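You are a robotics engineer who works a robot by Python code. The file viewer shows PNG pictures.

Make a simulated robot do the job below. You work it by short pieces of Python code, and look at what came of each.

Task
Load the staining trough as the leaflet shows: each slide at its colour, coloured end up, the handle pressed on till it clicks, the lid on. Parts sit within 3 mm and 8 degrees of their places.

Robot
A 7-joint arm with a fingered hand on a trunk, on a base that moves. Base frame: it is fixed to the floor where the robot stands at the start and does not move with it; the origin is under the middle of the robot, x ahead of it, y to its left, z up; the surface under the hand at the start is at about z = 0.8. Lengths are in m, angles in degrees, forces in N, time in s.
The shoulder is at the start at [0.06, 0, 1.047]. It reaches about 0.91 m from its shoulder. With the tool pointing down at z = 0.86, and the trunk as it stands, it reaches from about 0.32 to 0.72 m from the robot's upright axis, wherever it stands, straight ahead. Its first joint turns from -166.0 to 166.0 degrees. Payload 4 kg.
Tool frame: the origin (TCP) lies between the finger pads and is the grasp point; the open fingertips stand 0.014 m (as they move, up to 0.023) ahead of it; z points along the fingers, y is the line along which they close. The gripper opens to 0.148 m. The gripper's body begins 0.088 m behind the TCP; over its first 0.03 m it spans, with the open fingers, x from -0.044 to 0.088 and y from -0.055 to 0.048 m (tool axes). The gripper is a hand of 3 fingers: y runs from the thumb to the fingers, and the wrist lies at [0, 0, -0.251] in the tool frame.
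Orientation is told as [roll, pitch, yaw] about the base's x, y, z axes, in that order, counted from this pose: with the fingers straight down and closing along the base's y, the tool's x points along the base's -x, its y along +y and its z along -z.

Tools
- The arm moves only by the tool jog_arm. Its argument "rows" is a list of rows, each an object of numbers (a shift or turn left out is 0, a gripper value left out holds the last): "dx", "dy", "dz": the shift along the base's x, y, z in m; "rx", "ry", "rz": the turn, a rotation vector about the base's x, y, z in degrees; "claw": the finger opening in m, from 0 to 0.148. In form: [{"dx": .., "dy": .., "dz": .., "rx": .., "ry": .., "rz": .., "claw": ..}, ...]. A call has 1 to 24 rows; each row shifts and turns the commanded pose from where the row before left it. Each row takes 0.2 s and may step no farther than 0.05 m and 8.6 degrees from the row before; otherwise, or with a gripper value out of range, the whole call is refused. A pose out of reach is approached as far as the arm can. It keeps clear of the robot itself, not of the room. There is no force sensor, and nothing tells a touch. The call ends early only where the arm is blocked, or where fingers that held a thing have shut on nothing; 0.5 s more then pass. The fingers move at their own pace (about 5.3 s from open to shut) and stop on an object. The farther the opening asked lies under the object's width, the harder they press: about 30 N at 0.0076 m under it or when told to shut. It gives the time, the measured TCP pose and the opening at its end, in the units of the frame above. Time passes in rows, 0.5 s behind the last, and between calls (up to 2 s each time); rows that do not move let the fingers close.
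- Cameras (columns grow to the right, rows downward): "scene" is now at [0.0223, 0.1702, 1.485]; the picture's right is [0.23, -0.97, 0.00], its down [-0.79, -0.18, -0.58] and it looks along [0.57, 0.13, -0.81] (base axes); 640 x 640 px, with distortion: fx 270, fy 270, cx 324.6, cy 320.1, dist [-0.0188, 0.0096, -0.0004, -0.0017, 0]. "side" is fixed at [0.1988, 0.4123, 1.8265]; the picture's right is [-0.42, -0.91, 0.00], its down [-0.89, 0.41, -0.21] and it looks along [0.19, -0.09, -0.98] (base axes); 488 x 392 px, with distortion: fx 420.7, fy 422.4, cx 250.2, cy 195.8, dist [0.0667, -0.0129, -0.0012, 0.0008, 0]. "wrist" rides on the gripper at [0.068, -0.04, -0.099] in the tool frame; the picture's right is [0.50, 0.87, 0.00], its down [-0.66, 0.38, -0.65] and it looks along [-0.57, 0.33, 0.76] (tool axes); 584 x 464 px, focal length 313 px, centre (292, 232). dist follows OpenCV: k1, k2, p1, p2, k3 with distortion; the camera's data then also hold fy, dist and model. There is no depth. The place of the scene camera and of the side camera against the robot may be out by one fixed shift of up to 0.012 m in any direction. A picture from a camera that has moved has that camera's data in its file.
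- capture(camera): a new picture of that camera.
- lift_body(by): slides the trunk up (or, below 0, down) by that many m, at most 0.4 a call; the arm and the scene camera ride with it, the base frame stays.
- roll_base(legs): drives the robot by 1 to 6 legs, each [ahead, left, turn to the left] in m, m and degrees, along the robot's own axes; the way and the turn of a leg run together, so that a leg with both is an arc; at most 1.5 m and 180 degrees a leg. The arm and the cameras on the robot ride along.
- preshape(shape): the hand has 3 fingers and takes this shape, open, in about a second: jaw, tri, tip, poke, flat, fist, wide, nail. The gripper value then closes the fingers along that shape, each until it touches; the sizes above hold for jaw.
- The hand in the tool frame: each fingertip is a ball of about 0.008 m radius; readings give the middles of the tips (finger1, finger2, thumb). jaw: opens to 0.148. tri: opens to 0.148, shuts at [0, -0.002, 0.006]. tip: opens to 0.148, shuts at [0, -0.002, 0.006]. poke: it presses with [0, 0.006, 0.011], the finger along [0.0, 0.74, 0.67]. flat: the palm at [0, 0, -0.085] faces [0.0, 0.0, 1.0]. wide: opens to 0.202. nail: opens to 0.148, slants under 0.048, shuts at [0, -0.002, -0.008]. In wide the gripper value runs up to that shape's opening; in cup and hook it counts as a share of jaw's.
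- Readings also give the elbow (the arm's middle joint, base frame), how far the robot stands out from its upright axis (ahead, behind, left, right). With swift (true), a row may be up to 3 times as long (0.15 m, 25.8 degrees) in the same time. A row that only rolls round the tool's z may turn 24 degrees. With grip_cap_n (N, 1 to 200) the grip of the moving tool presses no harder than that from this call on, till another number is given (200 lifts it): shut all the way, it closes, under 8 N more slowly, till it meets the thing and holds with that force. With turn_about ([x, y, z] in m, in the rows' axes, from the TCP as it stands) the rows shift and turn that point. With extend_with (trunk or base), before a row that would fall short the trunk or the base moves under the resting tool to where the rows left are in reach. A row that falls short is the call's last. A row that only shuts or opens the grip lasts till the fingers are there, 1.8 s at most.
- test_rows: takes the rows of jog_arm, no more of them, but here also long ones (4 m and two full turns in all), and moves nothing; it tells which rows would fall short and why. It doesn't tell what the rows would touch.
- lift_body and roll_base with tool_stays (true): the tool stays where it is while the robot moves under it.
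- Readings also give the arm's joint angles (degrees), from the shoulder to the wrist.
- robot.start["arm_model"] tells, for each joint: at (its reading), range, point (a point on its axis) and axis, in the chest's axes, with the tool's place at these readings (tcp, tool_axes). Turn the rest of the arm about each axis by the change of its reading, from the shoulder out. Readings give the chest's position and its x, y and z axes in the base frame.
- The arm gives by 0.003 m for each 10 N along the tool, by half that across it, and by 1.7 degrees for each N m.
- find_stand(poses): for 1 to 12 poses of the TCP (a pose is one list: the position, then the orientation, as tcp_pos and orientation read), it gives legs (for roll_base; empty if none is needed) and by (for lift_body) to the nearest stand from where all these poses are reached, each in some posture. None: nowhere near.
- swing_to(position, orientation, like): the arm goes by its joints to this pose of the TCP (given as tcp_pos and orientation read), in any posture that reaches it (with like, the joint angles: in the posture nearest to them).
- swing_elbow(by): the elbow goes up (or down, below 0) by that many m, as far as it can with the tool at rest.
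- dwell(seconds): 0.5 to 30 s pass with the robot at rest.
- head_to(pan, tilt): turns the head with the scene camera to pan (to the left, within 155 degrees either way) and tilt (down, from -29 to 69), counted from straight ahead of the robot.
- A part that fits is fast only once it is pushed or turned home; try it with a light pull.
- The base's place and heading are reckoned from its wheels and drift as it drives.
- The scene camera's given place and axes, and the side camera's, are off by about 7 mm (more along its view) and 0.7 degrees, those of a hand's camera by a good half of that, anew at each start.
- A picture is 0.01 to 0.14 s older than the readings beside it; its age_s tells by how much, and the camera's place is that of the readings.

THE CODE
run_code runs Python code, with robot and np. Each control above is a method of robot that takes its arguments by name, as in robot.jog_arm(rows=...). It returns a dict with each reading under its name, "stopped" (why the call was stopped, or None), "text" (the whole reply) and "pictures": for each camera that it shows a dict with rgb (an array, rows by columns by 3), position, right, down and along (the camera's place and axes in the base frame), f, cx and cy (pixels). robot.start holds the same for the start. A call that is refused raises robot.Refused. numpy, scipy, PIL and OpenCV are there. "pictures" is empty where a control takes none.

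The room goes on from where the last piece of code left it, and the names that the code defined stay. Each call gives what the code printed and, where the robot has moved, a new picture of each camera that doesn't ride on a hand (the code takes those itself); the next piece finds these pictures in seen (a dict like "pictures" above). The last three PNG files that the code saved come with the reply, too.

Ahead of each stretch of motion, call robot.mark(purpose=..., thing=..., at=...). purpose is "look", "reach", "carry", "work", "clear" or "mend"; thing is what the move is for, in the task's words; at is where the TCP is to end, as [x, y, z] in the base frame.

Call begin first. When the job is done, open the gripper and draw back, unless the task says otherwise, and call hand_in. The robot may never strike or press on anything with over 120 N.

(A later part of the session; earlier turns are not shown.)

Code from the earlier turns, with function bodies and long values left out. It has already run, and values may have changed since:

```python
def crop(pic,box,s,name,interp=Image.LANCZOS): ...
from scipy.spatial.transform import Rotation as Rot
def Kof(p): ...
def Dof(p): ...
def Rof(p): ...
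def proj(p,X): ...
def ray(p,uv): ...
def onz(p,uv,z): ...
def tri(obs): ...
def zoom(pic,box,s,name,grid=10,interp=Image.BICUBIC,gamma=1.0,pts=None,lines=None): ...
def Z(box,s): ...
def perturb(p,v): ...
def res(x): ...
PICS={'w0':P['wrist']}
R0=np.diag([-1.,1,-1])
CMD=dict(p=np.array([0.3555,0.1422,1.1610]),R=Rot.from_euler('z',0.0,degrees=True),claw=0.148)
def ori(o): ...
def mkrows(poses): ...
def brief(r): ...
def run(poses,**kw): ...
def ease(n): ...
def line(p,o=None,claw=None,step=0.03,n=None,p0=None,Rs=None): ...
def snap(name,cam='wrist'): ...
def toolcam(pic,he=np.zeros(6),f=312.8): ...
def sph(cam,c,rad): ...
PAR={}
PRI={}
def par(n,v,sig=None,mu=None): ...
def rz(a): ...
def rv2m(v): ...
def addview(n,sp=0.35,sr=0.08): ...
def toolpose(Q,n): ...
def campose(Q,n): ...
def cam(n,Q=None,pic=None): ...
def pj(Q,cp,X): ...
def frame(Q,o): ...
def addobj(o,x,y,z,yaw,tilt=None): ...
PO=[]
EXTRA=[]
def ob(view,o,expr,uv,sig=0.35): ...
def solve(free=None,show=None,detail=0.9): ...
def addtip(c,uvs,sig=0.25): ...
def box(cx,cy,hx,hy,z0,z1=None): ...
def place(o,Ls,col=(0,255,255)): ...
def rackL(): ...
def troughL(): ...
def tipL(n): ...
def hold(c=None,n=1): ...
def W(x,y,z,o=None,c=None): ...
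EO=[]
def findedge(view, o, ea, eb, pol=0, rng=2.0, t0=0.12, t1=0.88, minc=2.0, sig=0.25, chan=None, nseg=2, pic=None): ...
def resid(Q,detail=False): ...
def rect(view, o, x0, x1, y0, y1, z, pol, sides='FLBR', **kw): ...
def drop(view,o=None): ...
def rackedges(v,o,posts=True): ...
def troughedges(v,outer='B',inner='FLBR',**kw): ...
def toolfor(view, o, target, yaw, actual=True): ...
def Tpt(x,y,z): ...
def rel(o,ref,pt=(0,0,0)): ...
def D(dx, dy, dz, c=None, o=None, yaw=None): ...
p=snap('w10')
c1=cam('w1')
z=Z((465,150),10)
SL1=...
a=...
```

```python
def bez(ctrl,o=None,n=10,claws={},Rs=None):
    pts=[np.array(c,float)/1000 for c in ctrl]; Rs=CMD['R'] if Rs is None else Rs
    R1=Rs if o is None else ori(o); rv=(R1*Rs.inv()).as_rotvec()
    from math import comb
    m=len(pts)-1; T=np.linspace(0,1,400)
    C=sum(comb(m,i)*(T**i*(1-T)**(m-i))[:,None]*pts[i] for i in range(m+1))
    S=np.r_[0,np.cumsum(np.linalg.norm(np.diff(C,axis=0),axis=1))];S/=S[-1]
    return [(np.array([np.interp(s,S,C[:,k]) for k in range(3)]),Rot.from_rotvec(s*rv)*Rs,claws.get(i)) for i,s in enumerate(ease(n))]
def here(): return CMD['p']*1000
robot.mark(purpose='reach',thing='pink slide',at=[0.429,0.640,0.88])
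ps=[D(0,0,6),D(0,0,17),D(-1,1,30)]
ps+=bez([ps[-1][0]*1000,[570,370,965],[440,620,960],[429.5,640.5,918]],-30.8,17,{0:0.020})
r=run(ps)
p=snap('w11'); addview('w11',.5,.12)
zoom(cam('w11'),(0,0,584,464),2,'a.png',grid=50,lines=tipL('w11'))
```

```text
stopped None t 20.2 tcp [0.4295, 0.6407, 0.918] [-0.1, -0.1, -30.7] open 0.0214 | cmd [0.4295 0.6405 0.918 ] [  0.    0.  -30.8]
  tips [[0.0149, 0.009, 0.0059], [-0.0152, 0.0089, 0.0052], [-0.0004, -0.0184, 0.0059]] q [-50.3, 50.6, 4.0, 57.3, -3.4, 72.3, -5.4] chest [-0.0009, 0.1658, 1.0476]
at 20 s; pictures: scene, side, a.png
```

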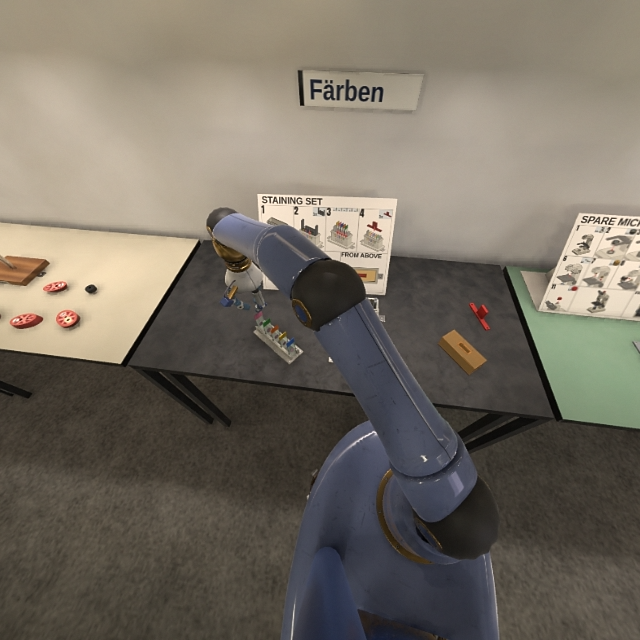

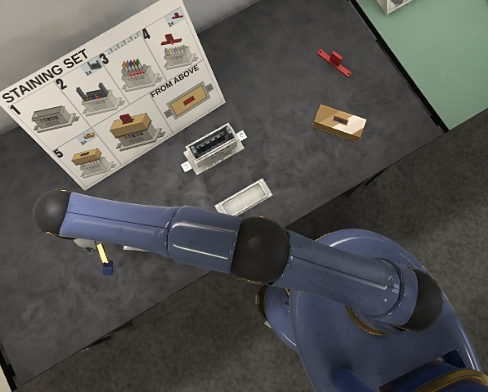

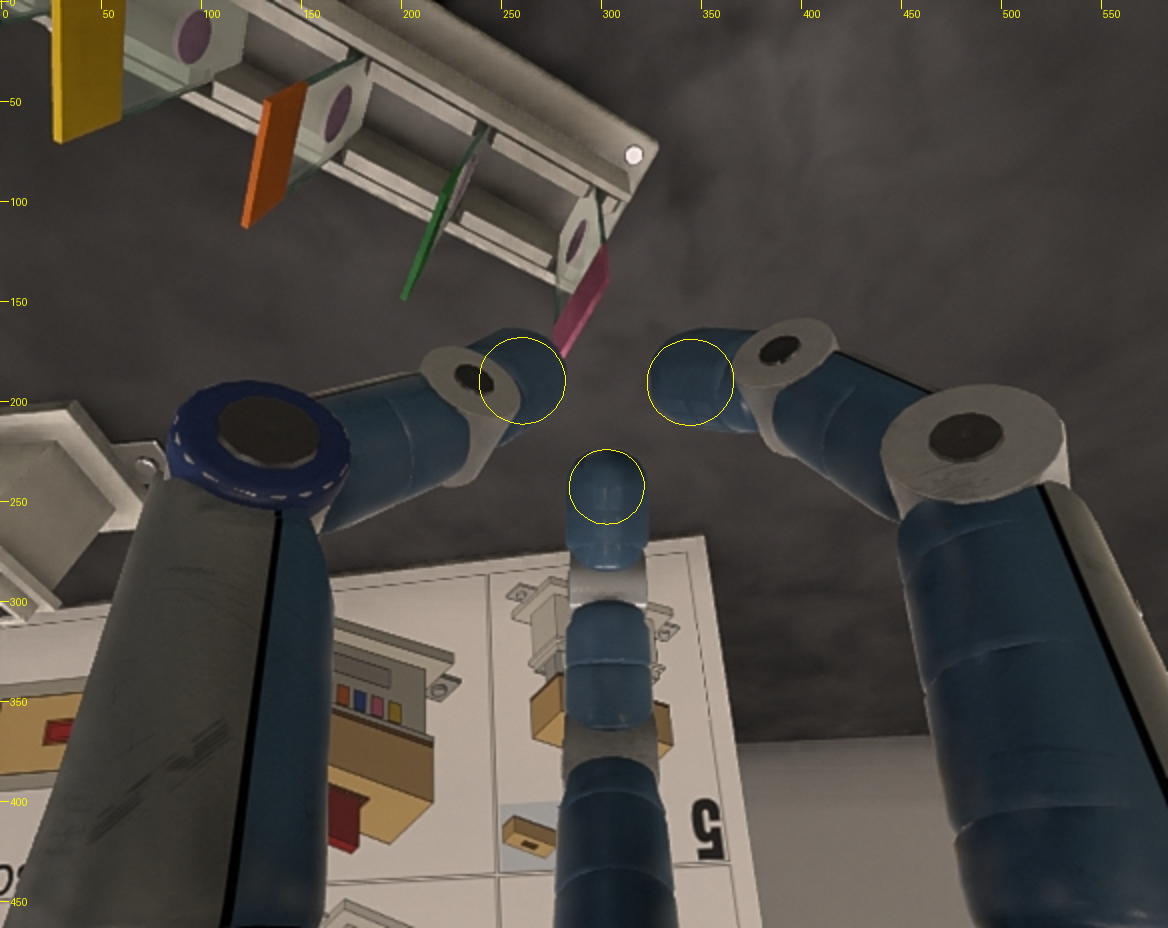

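```python
zoom(PICS['w11'],(190,50,340,190),8,'a.png',gamma=.8)
zoom(PICS['w11'],(15,0,195,125),8,'b.png',gamma=.8)
zoom(PICS['w11'],(0,190,110,320),8,'c.png',gamma=.8,lines=None)
```

```text
at 20 s; pictures: a.png, b.png, c.png
```

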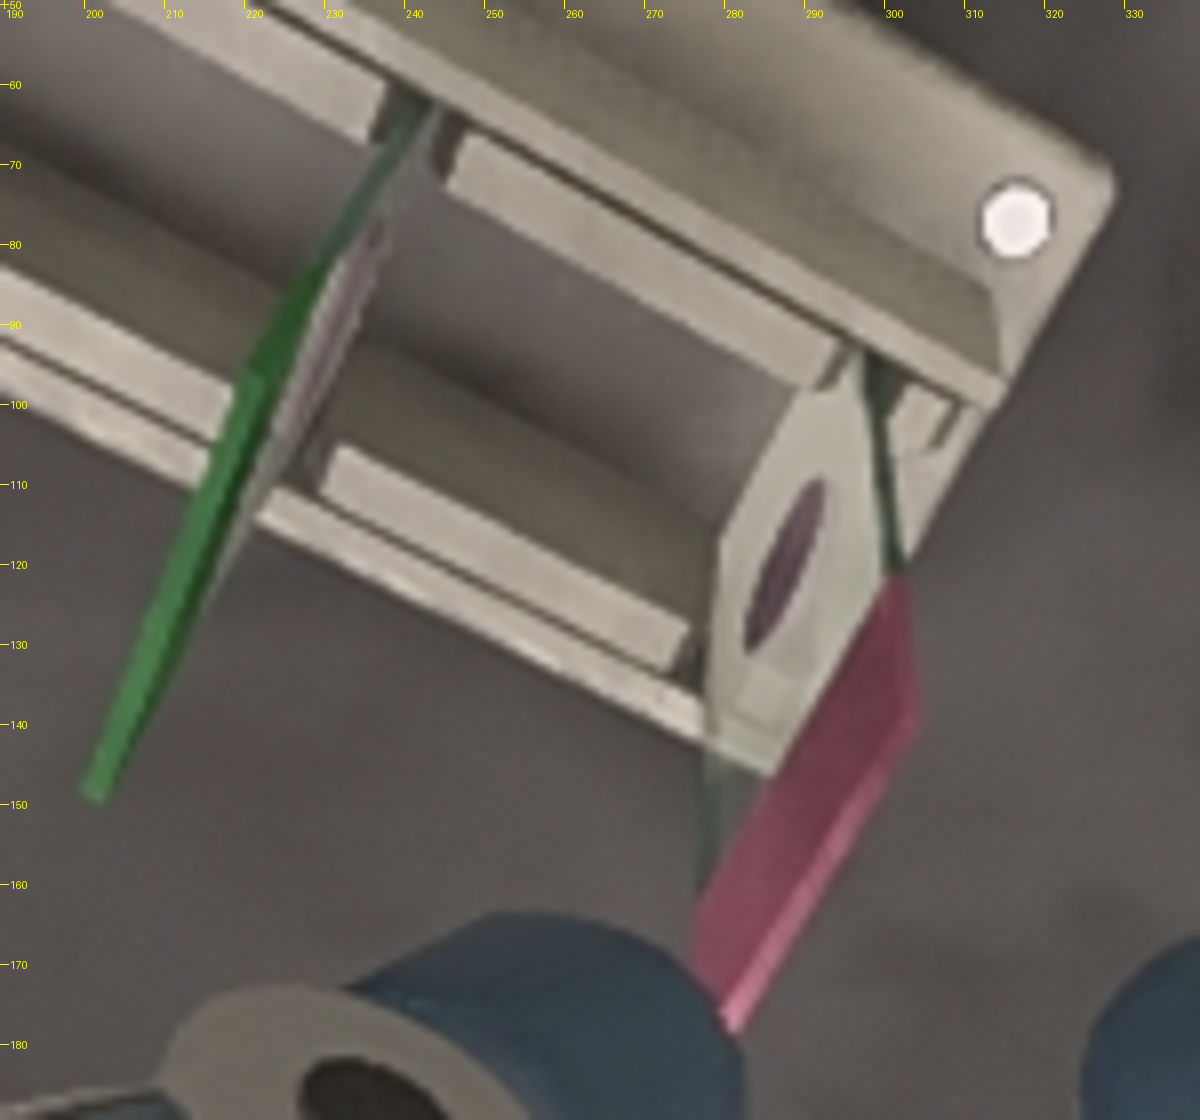

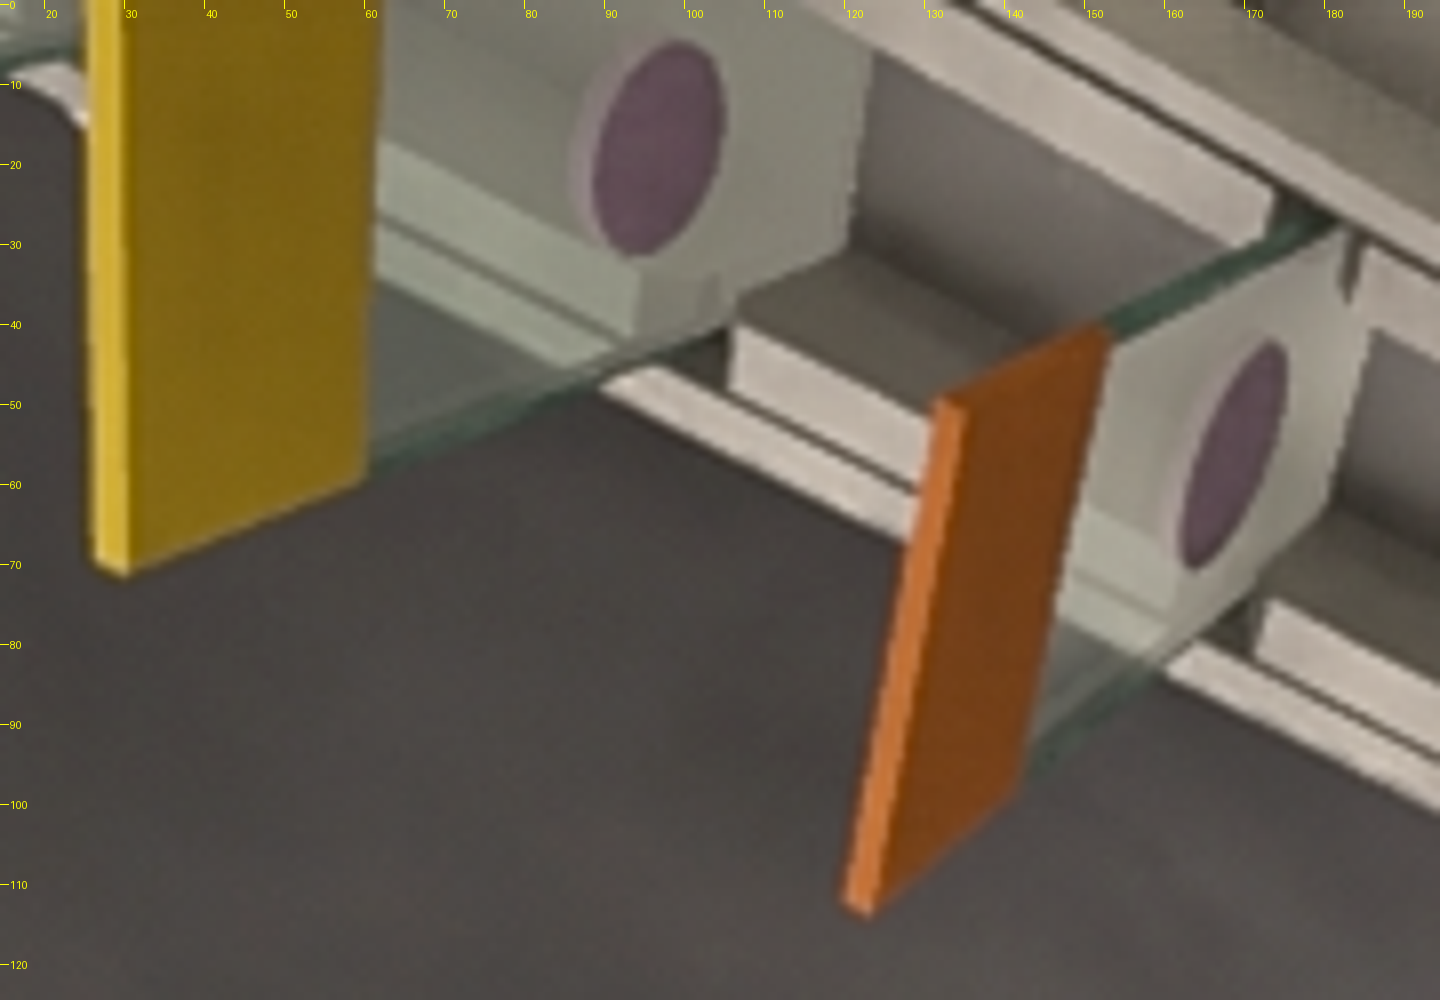

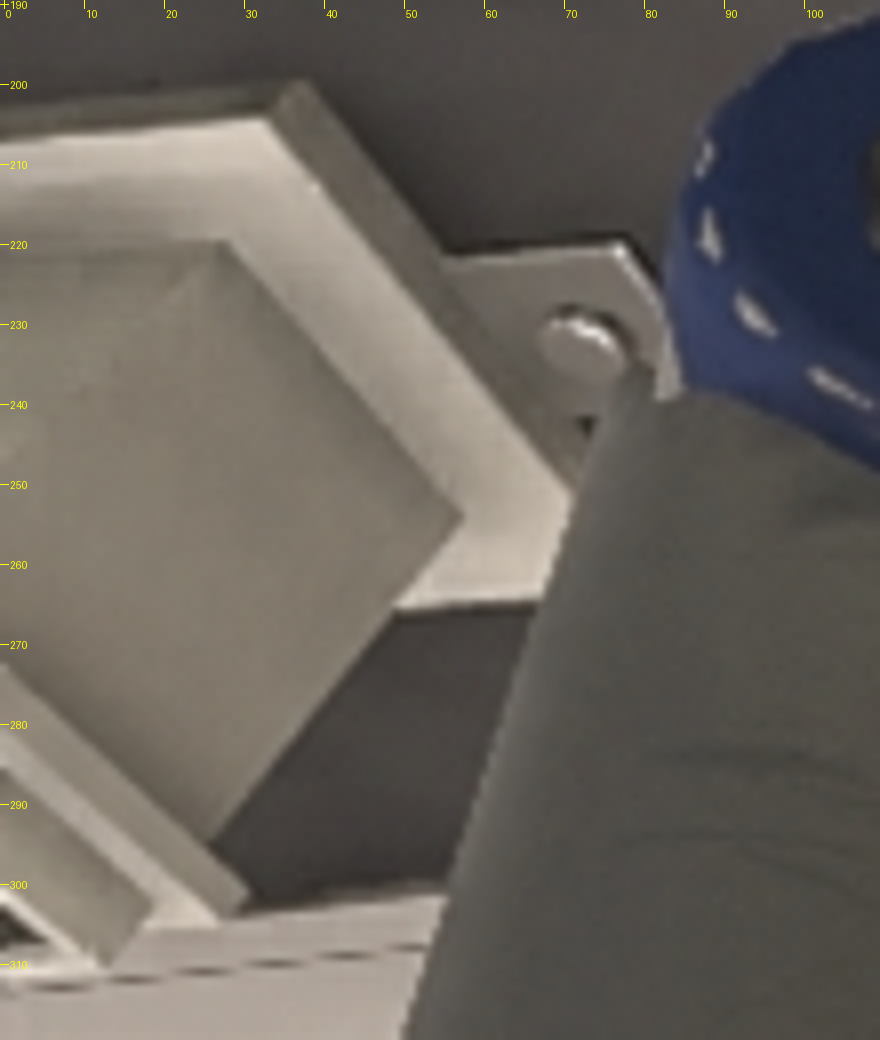

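```python
par('Sw',13,.15);par('St',.65,.2);par('Sc',20,2);par('Sh',76,.3);par('Sp',48,10)
init={'blue':(360.3,517.9),'yellow':(375.3,544.5),'orange':(392.2,574.2),'green':(409.6,603.9),'pink':(427.7,637.4)}
for n,(x,y) in init.items():
    addobj(n,x,y,879,-30.8,tilt=3); PRI[n+'_ry']=(0,.3); PRI[n+'_yaw']=(-30.8,1.2)
z=Z((465,150),10);a=Z((190,50),8);b=Z((15,0),8);c=Z((0,190),8)
low={'blue':((362,462),(556,388)),'yellow':((393,609),(583,540)),'orange':((421,750),(602,686)),'green':((451,886),(620,823)),'pink':((472,1018),(642,960))}
for n,(p1,p2) in SL1.items():
    ob('w1',n,'Sw,0,0',z(*p1),.4);ob('w1',n,'-Sw,0,0',z(*p2),.4)
    ob('w1',n,'Sw,-St,-Sc',z(*low[n][0]),.5);ob('w1',n,'-Sw,-St,-Sc',z(*low[n][1]),.5)
ob('w1','blue','0,-St,-Sp',z(362,319))
for n,ex,q in [('pink','Sw,0,0',a(727,1031)),('pink','-Sw,0,0',a(912,722)),('pink','-Sw,0,-Sc',a(897,574)),('pink','Sw,-St,-Sc',a(695,905)),('pink','0,-St,-Sp',a(784,566)),
 ('green','Sw,0,0',a(90,800)),('green','-Sw,0,0',a(257,369)),('green','-Sw,0,-Sc',a(322,259)),
 ('orange','Sw,0,0',b(855,913)),('orange','-Sw,0,0',b(951,402)),('orange','-Sw,St,-Sc',b(1115,335)),('orange','Sw,St,-Sc',b(1021,793)),('orange','0,St,-Sp',b(1234,455)),
 ('yellow','Sw,0,0',b(110,571)),('yellow','Sw,St,-Sc',b(365,481)),('yellow','0,St,-Sp',b(659,147))]: ob('w11',n,ex,q,.4)
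print(findedge('w11','yellow','Sw,St,0','-8,St,0',rng=4),findedge('w11','yellow','Sw,St,-Sc','-8,St,-Sc',rng=4,chan=[0,0,1]))
for ex,q in [('-Tbw,Tbl,Tbz',(263,119)),('Tw,Tl,Tbz',(466,516)),('-Tw,Tl,Tbz',(222,238)),('Tfw,Tfl,Tfz',(224,924)),('Tw,Tl,0',(106,972))]: ob('w11','T',ex,c(*q),.5)
EXTRA.append(lambda Q:np.array([(Q[n+'_z']-Q['pink_z'])/.1 for n in['blue','yellow','orange','green']]))
solve(list(init)+['w11','S'],detail=1.5,show=['zz'])
drop('w11');print(findedge('w11','yellow','Sw,St,0','-8,St,0',rng=2),findedge('w11','yellow','Sw,St,-Sc','-8,St,-Sc',rng=2,chan=[0,0,1]))
solve(show=list(init)+['w11','S','he','f','T_','G_'])
```

```text
0 0
cost 217.7 n 971
  res w11 pink Sw,0,0 [-3.2  5.5]

2 2
cost 216.8 n 975
  res w1 T -Tw,-Tl,Tbz [-0.3 -1. ]
  res w6 K -Rpw,Rpi,0 [-1.3 -0.1]
  res w10 T -Tw,-Tl,0 [-1.   0.1]
  res w11 pink Sw,0,0 [-3.2  5.4]
  res w11 T -Tbw,Tbl,Tbz [-0.9 -0.2]
he0=-3.93±0.23; he1=-0.56±0.38; he2=7.93±0.69; he3=-0.29±0.06; he4=-0.34±0.07; he5=0.06±0.07; f=312.87±0.51; T_x=544.34±0.45; T_y=357.60±0.30; T_z=868.65±0.75; T_yaw=5.58±0.09; G_x=543.10±0.46; G_y=356.94±0.30; G_z=887.64±0.77; G_yaw=5.36±0.12; w11_0=0.70±0.48; w11_1=0.16±0.45; w11_2=0.20±0.42; w11_3=-0.00±0.10; w11_4=-0.11±0.11; w11_5=0.10±0.10; Sw=13.08±0.07; St=0.70±0.11; Sc=19.15±0.21; Sh=76.00±0.30; Sp=48.07±0.54; blue_x=359.73±0.61; blue_y=515.54±0.67; blue_z=880.83±0.82; blue_yaw=-30.77±1.03; blue_rx=-0.32±1.16; blue_ry=-0.11±0.29; yellow_x=374.83±0.54; yellow_y=542.63±0.48; yellow_z=880.85±0.81; yellow_yaw=-29.36±0.46; yellow_rx=1.23±0.33; yellow_ry=0.18±0.26; orange_x=391.42±0.56; orange_y=572.32±0.45; orange_z=880.84±0.82; orange_yaw=-29.34±0.38; orange_rx=1.39±0.34; orange_ry=0.05±0.23; green_x=408.01±0.59; green_y=601.94±0.45; green_z=880.83±0.82; green_yaw=-29.83±0.48; green_rx=1.04±0.66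; green_ry=-0.04±0.28; pink_x=426.68±0.65; pink_y=635.17±0.50; pink_z=880.83±0.81; pink_yaw=-29.17±0.61; pink_rx=-1.57±0.44; pink_ry=0.01±0.25
at 20 s; pictures: none, as the robot has not moved
```

```python
PO[:]=[e for e in PO if not(e[0]=='w11' and e[1]=='pink' and e[2]=='Sw,0,0')]
for n in init: PRI[n+'_yaw']=(-29.3,.5)
solve(list(init)+['w11'],show=list(init))
tc=cam('T',pic='w11')
for nm,az,sgn,uvs in [('f1',30,-1,[(389.5,174),(483,218)]),('th',-90,1,[(237,189),(134,215)])]:
    u=rz(az)@[1,0,0];nn=sgn*(rz(az)@[0,1,0])
    for uv in uvs:
        d=ray(tc,uv);X=tc['position']+d*(8.5-tc['position']@nn)/(d@nn); print(nm,'r',(X@u).round(1),'z',X[2].round(1))
def Spt(n,x,y,z): return np.array([PAR[n+'_x'],PAR[n+'_y'],PAR[n+'_z']])+rz(-29.3)@np.array([x,y,z],float)
g=Spt('pink',0,3.2,-0.3); print(g)
robot.mark(purpose='reach',thing='pink slide',at=list(g/1000))
r=run([W(*(g+[0.3,0.8,28]),-29.8),W(*(g+[0,0,15]),-29.3),W(*(g+[0,0,5]),-29.3),W(*g,-29.3)])
p=snap('w12'); addview('w12',.5,.12)
def slideL(): Q=PAR; return box(0,0,Q['Sw'],Q['St'],0,-Q['Sh'])+box(0,0,Q['Sw'],Q['St'],-Q['Sc'])
zoom(cam('w12'),(180,60,420,280),5,'a.png',grid=20,gamma=.8,lines=tipL('w12')+place('pink',slideL()))
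```

```text
cost 176.8 n 973
  res w1 T -Tw,-Tl,Tbz [-0.3 -1. ]
  res w6 K -Rpw,Rpi,0 [-1.3 -0.1]
  res w10 T -Tw,-Tl,0 [-1.   0.1]
blue_x=359.72±0.33; blue_y=515.37±0.61; blue_z=881.02±0.30; blue_yaw=-29.38±0.49; blue_rx=-0.35±1.08; blue_ry=-0.09±0.28; yellow_x=374.83±0.18; yellow_y=542.59±0.31; yellow_z=881.03±0.29; yellow_yaw=-29.21±0.33; yellow_rx=1.15±0.21; yellow_ry=0.12±0.23; orange_x=391.38±0.18; orange_y=572.21±0.32; orange_z=881.01±0.29; orange_yaw=-29.24±0.30; orange_rx=1.33±0.27; orange_ry=0.04±0.21; green_x=407.91±0.21; green_y=601.77±0.34; green_z=881.01±0.29; green_yaw=-29.46±0.37; green_rx=1.19±0.64; green_ry=-0.05±0.27; pink_x=426.61±0.26; pink_y=634.71±0.39; pink_z=881.02±0.28; pink_yaw=-29.34±0.39; pink_rx=-1.35±0.38; pink_ry=0.13±0.23
f1 r 34.3 z -9.0
f1 r 48.1 z -39.2
th r 29.1 z -13.2
th r 49.6 z -38.9
[428.1750072  637.50067821 880.71775122]
stopped None t 21.5 tcp [0.4297, 0.6373, 0.8799] [0.0, -0.1, -29.3] open 0.0214 | cmd [0.4282 0.6375 0.8807] [  0.    0.  -29.3]
  tips [[0.0149, 0.009, 0.0059], [-0.0152, 0.0089, 0.0052], [-0.0004, -0.0184, 0.0059]] q [-49.9, 52.1, 4.2, 61.2, -3.9, 66.9, -6.6] chest [-0.0009, 0.1659, 1.0476]
at 21 s; pictures: scene, side, a.png
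```

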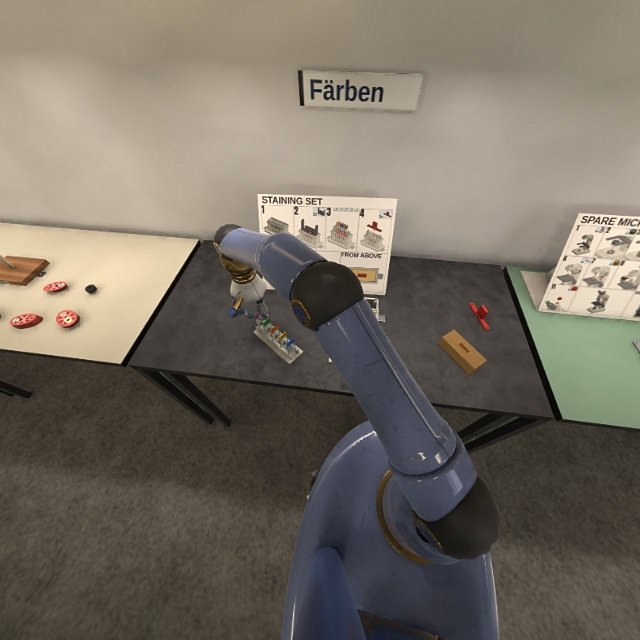

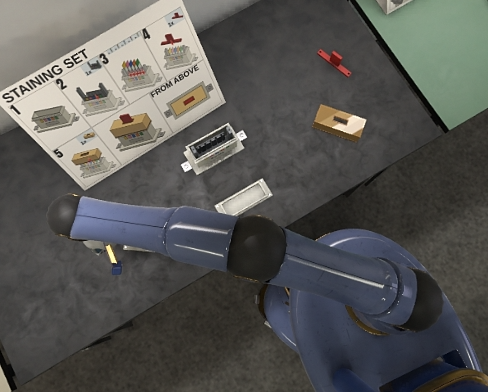

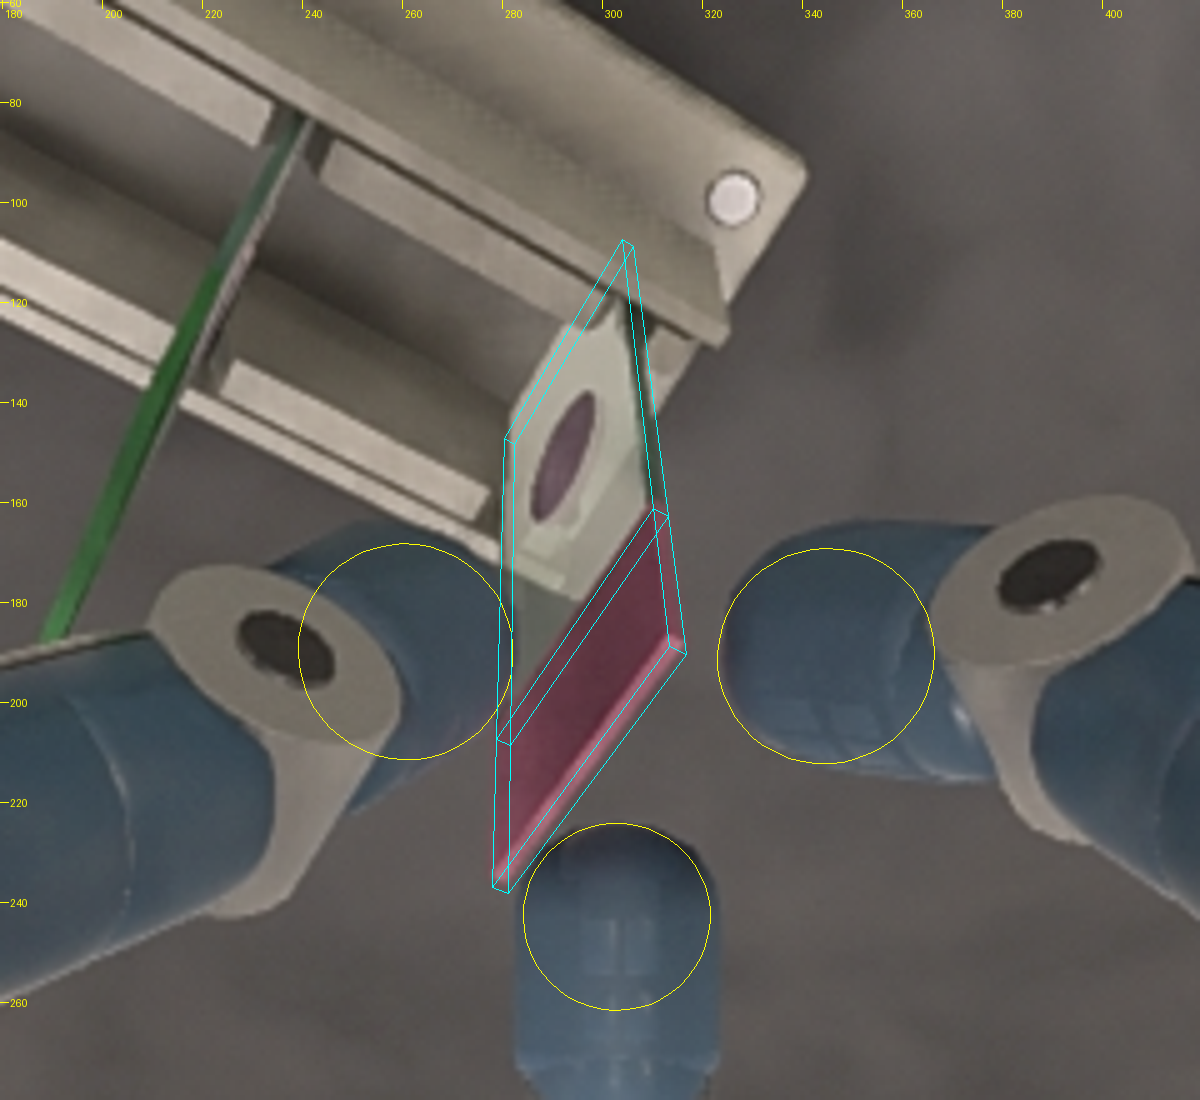

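```python
ps=[D(0,-1,0,0.0,yaw=-29.3),D(0,-2,0,yaw=-29.3)]; ps+= [ps[-1]]*5
r=run(ps,grip_cap_n=7)
p=snap('w13'); addview('w13',.5,.12)
zoom(cam('w13'),(180,60,420,280),5,'a.png',grid=20,gamma=.8,lines=tipL('w13')+place('pink',slideL()))
```

```text
stopped None t 23.0 tcp [0.4277, 0.6357, 0.8809] [0.0, -0.1, -29.3] open 0.0016 | cmd [0.4272 0.6358 0.8807] [  0.    0.  -29.3]
  tips [[0.0061, 0.0051, 0.0052], [-0.0062, 0.0039, 0.0052], [-0.0004, -0.0081, 0.0059]] q [-49.9, 51.6, 4.2, 62.1, -3.9, 66.4, -6.6] chest [-0.0009, 0.1659, 1.0476]
at 23 s; pictures: scene, side, a.png
```

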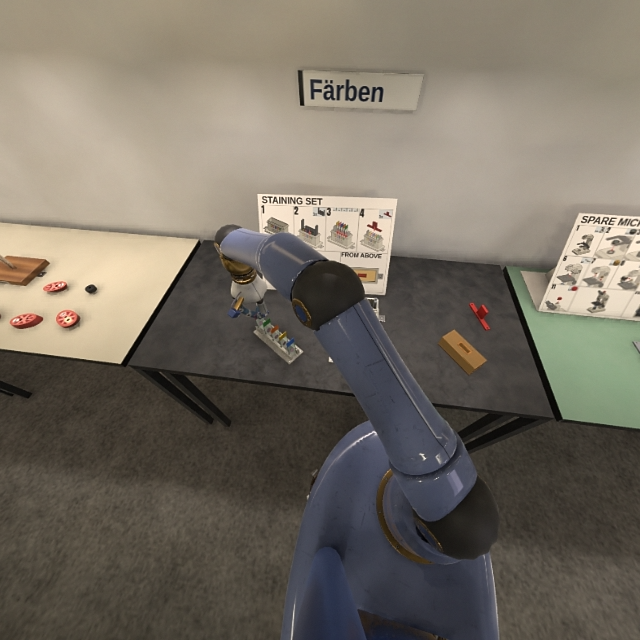

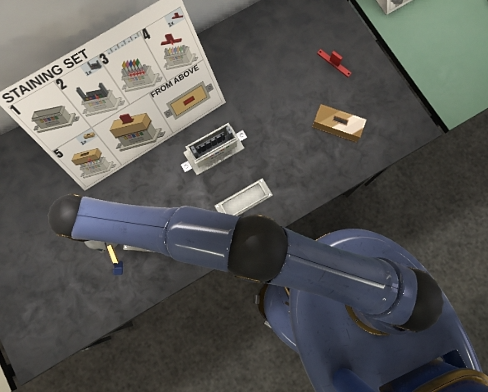

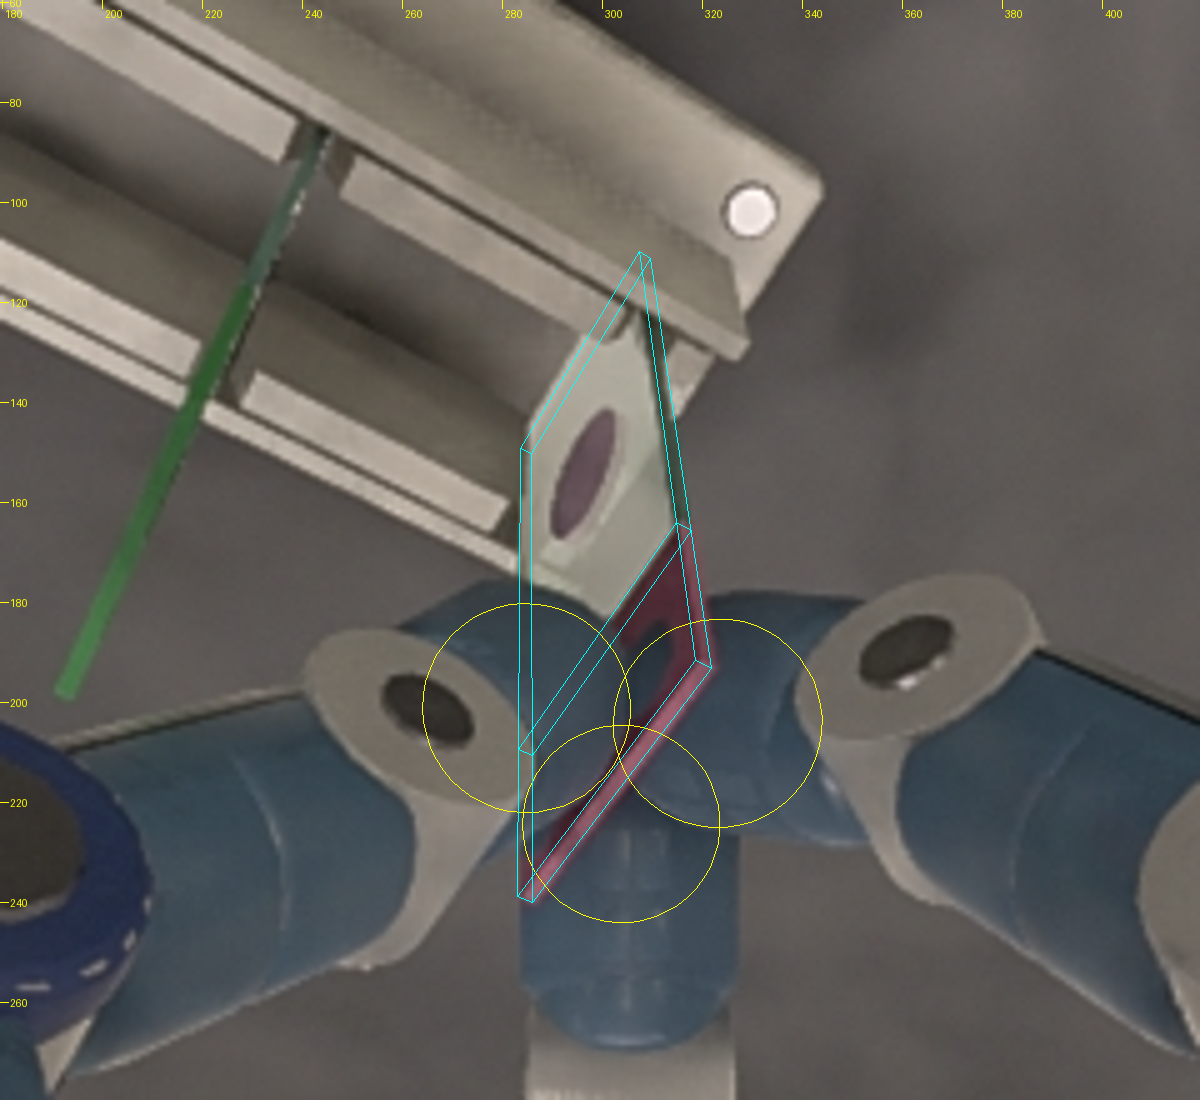

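```python
robot.mark(purpose='carry',thing='pink slide',at=[0.5415,0.3735,0.885])
r=run([D(0,0,5),D(0,0,14),D(0,0,26),D(0,0,38),D(0,0,46)])
p=snap('w14'); addview('w14',.5,.12)
zoom(cam('w14'),(240,90,370,260),7,'a.png',grid=10,gamma=.8)
zoom(cam('w14'),(0,0,584,464),2,'b.png',grid=50)
```

```text
stopped None t 24.4 tcp [0.427, 0.6342, 0.9276] [0.0, -0.1, -29.3] open 0.0013 | cmd [0.4272 0.6358 0.9267] [  0.    0.  -29.3]
  tips [[0.0061, 0.0039, 0.0044], [-0.0055, 0.0041, 0.0056], [-0.0004, -0.0081, 0.0059]] q [-49.8, 48.9, 4.5, 59.0, -3.8, 72.3, -6.7] chest [-0.0009, 0.166, 1.0476]
at 24 s; pictures: scene, side, a.png, b.png
```

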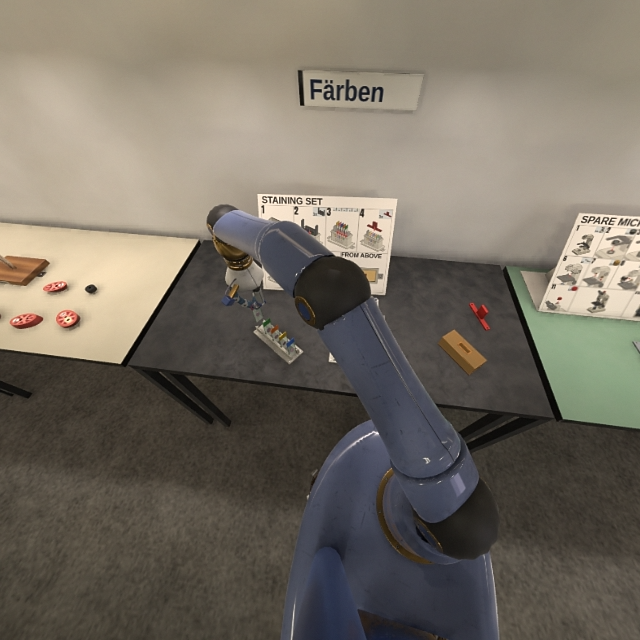

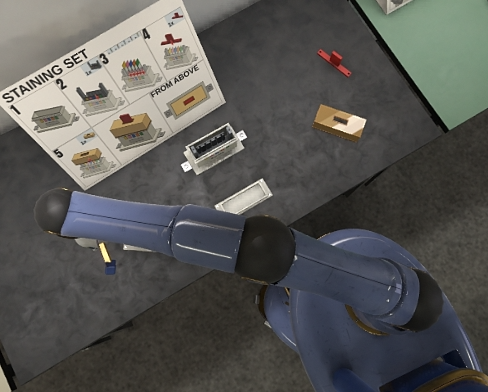

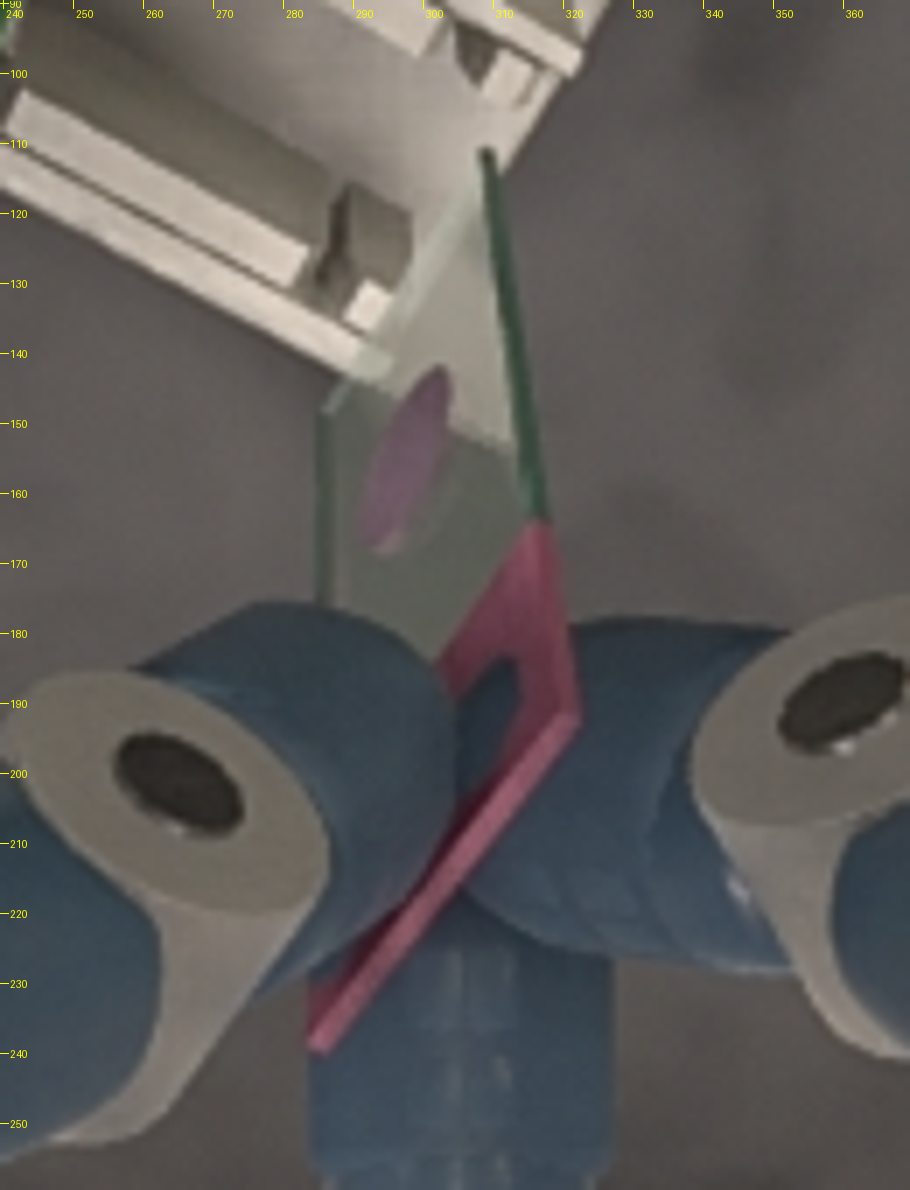

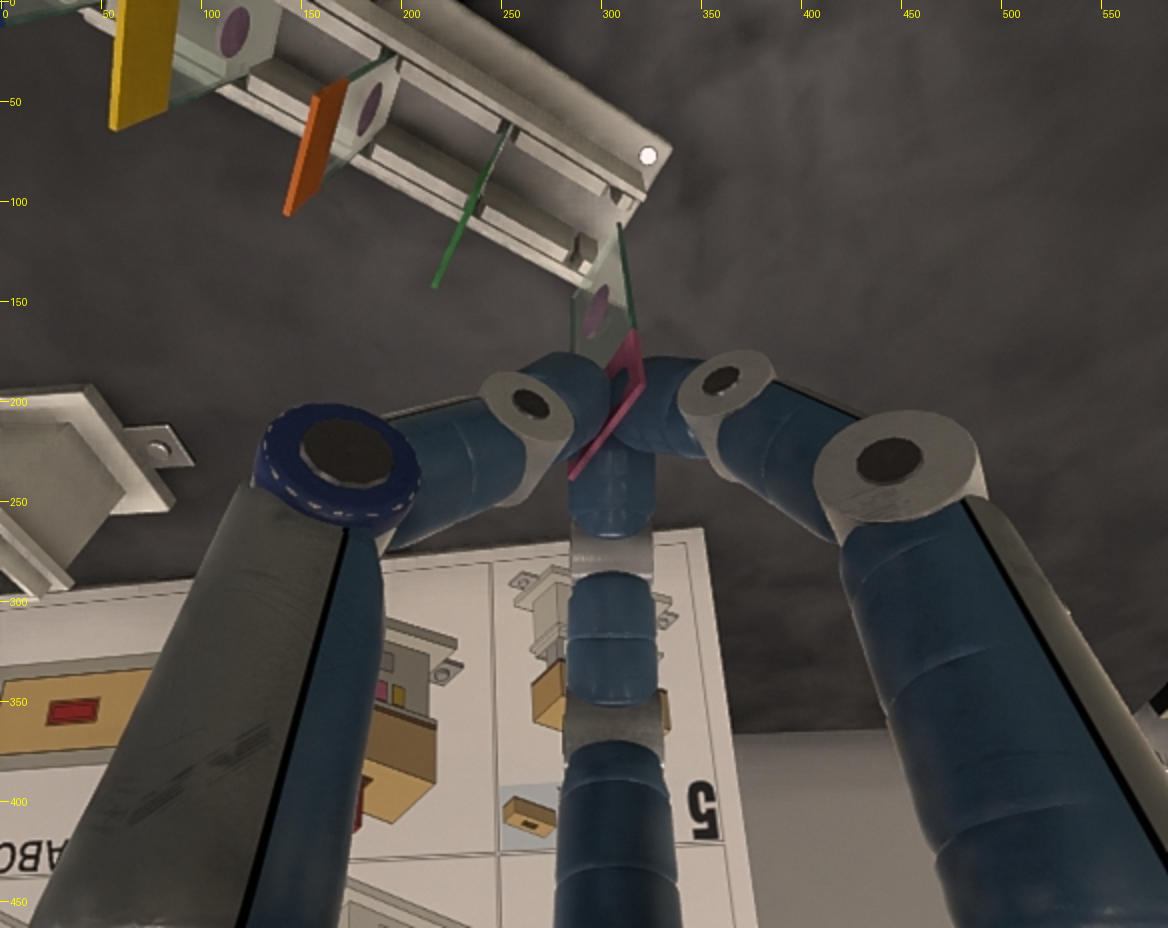

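```python
def heldslide(view,o,picks,zz):
    t,R=toolpose(PAR,view); c=t+R@[0,-1.2,0]; yaw=Rot.from_matrix(R@R0).as_euler('xyz',degrees=True)[2]
    addobj(o,*c,yaw,tilt=3)
    for ex,q in zip(['-Sw,0,0','Sw,0,0','-Sw,0,-Sc','-Sw,0,-Sh','Sw,0,-Sh','0,-St,-Sp'],picks):
        if q: ob(view,o,ex,zz(*q),.35)
def inhand(view,o,pt=(0,0,0)):
    t,R=toolpose(PAR,view);to,Ro=frame(PAR,o);Rb=R@R0
    return (Rb.T@(to+Ro@np.array(pt,float)-t)).round(2),Rot.from_matrix(Rb.T@Ro).as_rotvec(degrees=True).round(2)
def Gpt(x,y,z):
    t,R=frame(PAR,GN); return t+R@np.array([x,y,z],float)
GN='G'
heldslide('w14','p14',[(574,715),(315,1049),(540,521),(485,149),(327,410),(404,458)],Z((240,90),7))
solve(['p14']); print(inhand('w14','p14'),inhand('w14','p14',(0,0,-76)))
SLOT=dict(yellow=30,pink=15,blue=0,orange=-15,green=-30)
pp,RR=toolfor('w14','p14',Gpt(0,15,-26+76),PAR['G_yaw']); print(pp,RR.as_euler('xyz',degrees=True))
e=pp*1000
ps=bez([here(),here()+[10,-20,70],e+[-25,35,75],e+[0,0,70],e],RR,16)
print(np.array([q[0]*1000 for q in ps]).round(0))
```

```text
cost 190.2 n 1009
  res w1 T -Tw,-Tl,Tbz [-0.3 -1. ]
  res w6 K -Rpw,Rpi,0 [-1.3 -0.1]
  res w10 T -Tw,-Tl,0 [-1.   0.1]
  res w14 p14 Sw,0,-Sh [-0.7  1.7]
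p14_x=425.58±0.44; p14_y=634.62±0.12; p14_z=927.55±0.61; p14_yaw=-29.34±0.42; p14_rx=-1.01±0.20; p14_ry=0.02±0.20
(array([-0.58, -1.26,  0.61]), array([-0.99,  0.08, -0.01])) (array([ -0.68,  -2.57, -75.38]), array([-0.99,  0.08, -0.01]))
[0.5421559  0.37318862 0.93704863] [ 0.99377509 -0.07663045  5.37525545]
[[430. 631. 938.]
 [434. 620. 950.]
 [440. 606. 960.]
 [447. 588. 970.]
 [456. 567. 978.]
 [465. 544. 984.]
 [475. 521. 990.]
 [485. 496. 994.]
 [496. 472. 996.]
 [506. 448. 997.]
 [516. 425. 996.]
 [526. 404. 991.]
 [535. 387. 981.]
 [540. 377. 965.]
 [542. 374. 950.]
 [542. 373. 937.]]
at 24 s; pictures: none, as the robot has not moved
```

```python
ps=bez([here(),here()+[10,-20,55],e+[-25,35,62],e+[0,0,60],e],RR,14)
r=run(ps)
p=snap('w15'); addview('w15',.5,.12)
def teethL():
    Q=PAR;L=[]
    for s in(-1,1):
        for k in(-1.5,-.5,.5,1.5): L+=box(s*(Q['Rti']+Q['Rto'])/2,k*Q['pitch'],(Q['Rto']-Q['Rti'])/2,Q['Rth'],Q['Rtz'])
    return L
zoom(cam('w15'),(120,0,420,250),5,'a.png',grid=20,gamma=.75)
zoom(cam('w15'),(120,0,420,250),4,'b.png',grid=20,gamma=.75,lines=place('T',troughL())+place('G',rackL()[:4]+teethL(),(255,0,255)))
```

```text
stopped None t 27.8 tcp [0.5402, 0.374, 0.9386] [0.9, 0.1, 5.1] open 0.0013 | cmd [0.5422 0.3732 0.937 ] [ 0.99 -0.08  5.38]
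  tips [[0.0061, 0.0039, 0.0044], [-0.0055, 0.0041, 0.0056], [-0.0004, -0.0081, 0.0059]] q [-17.5, 34.5, 8.1, 83.1, -4.1, 62.5, -69.1] chest [-0.0009, 0.1658, 1.0472]
at 28 s; pictures: scene, side, a.png, b.png
```

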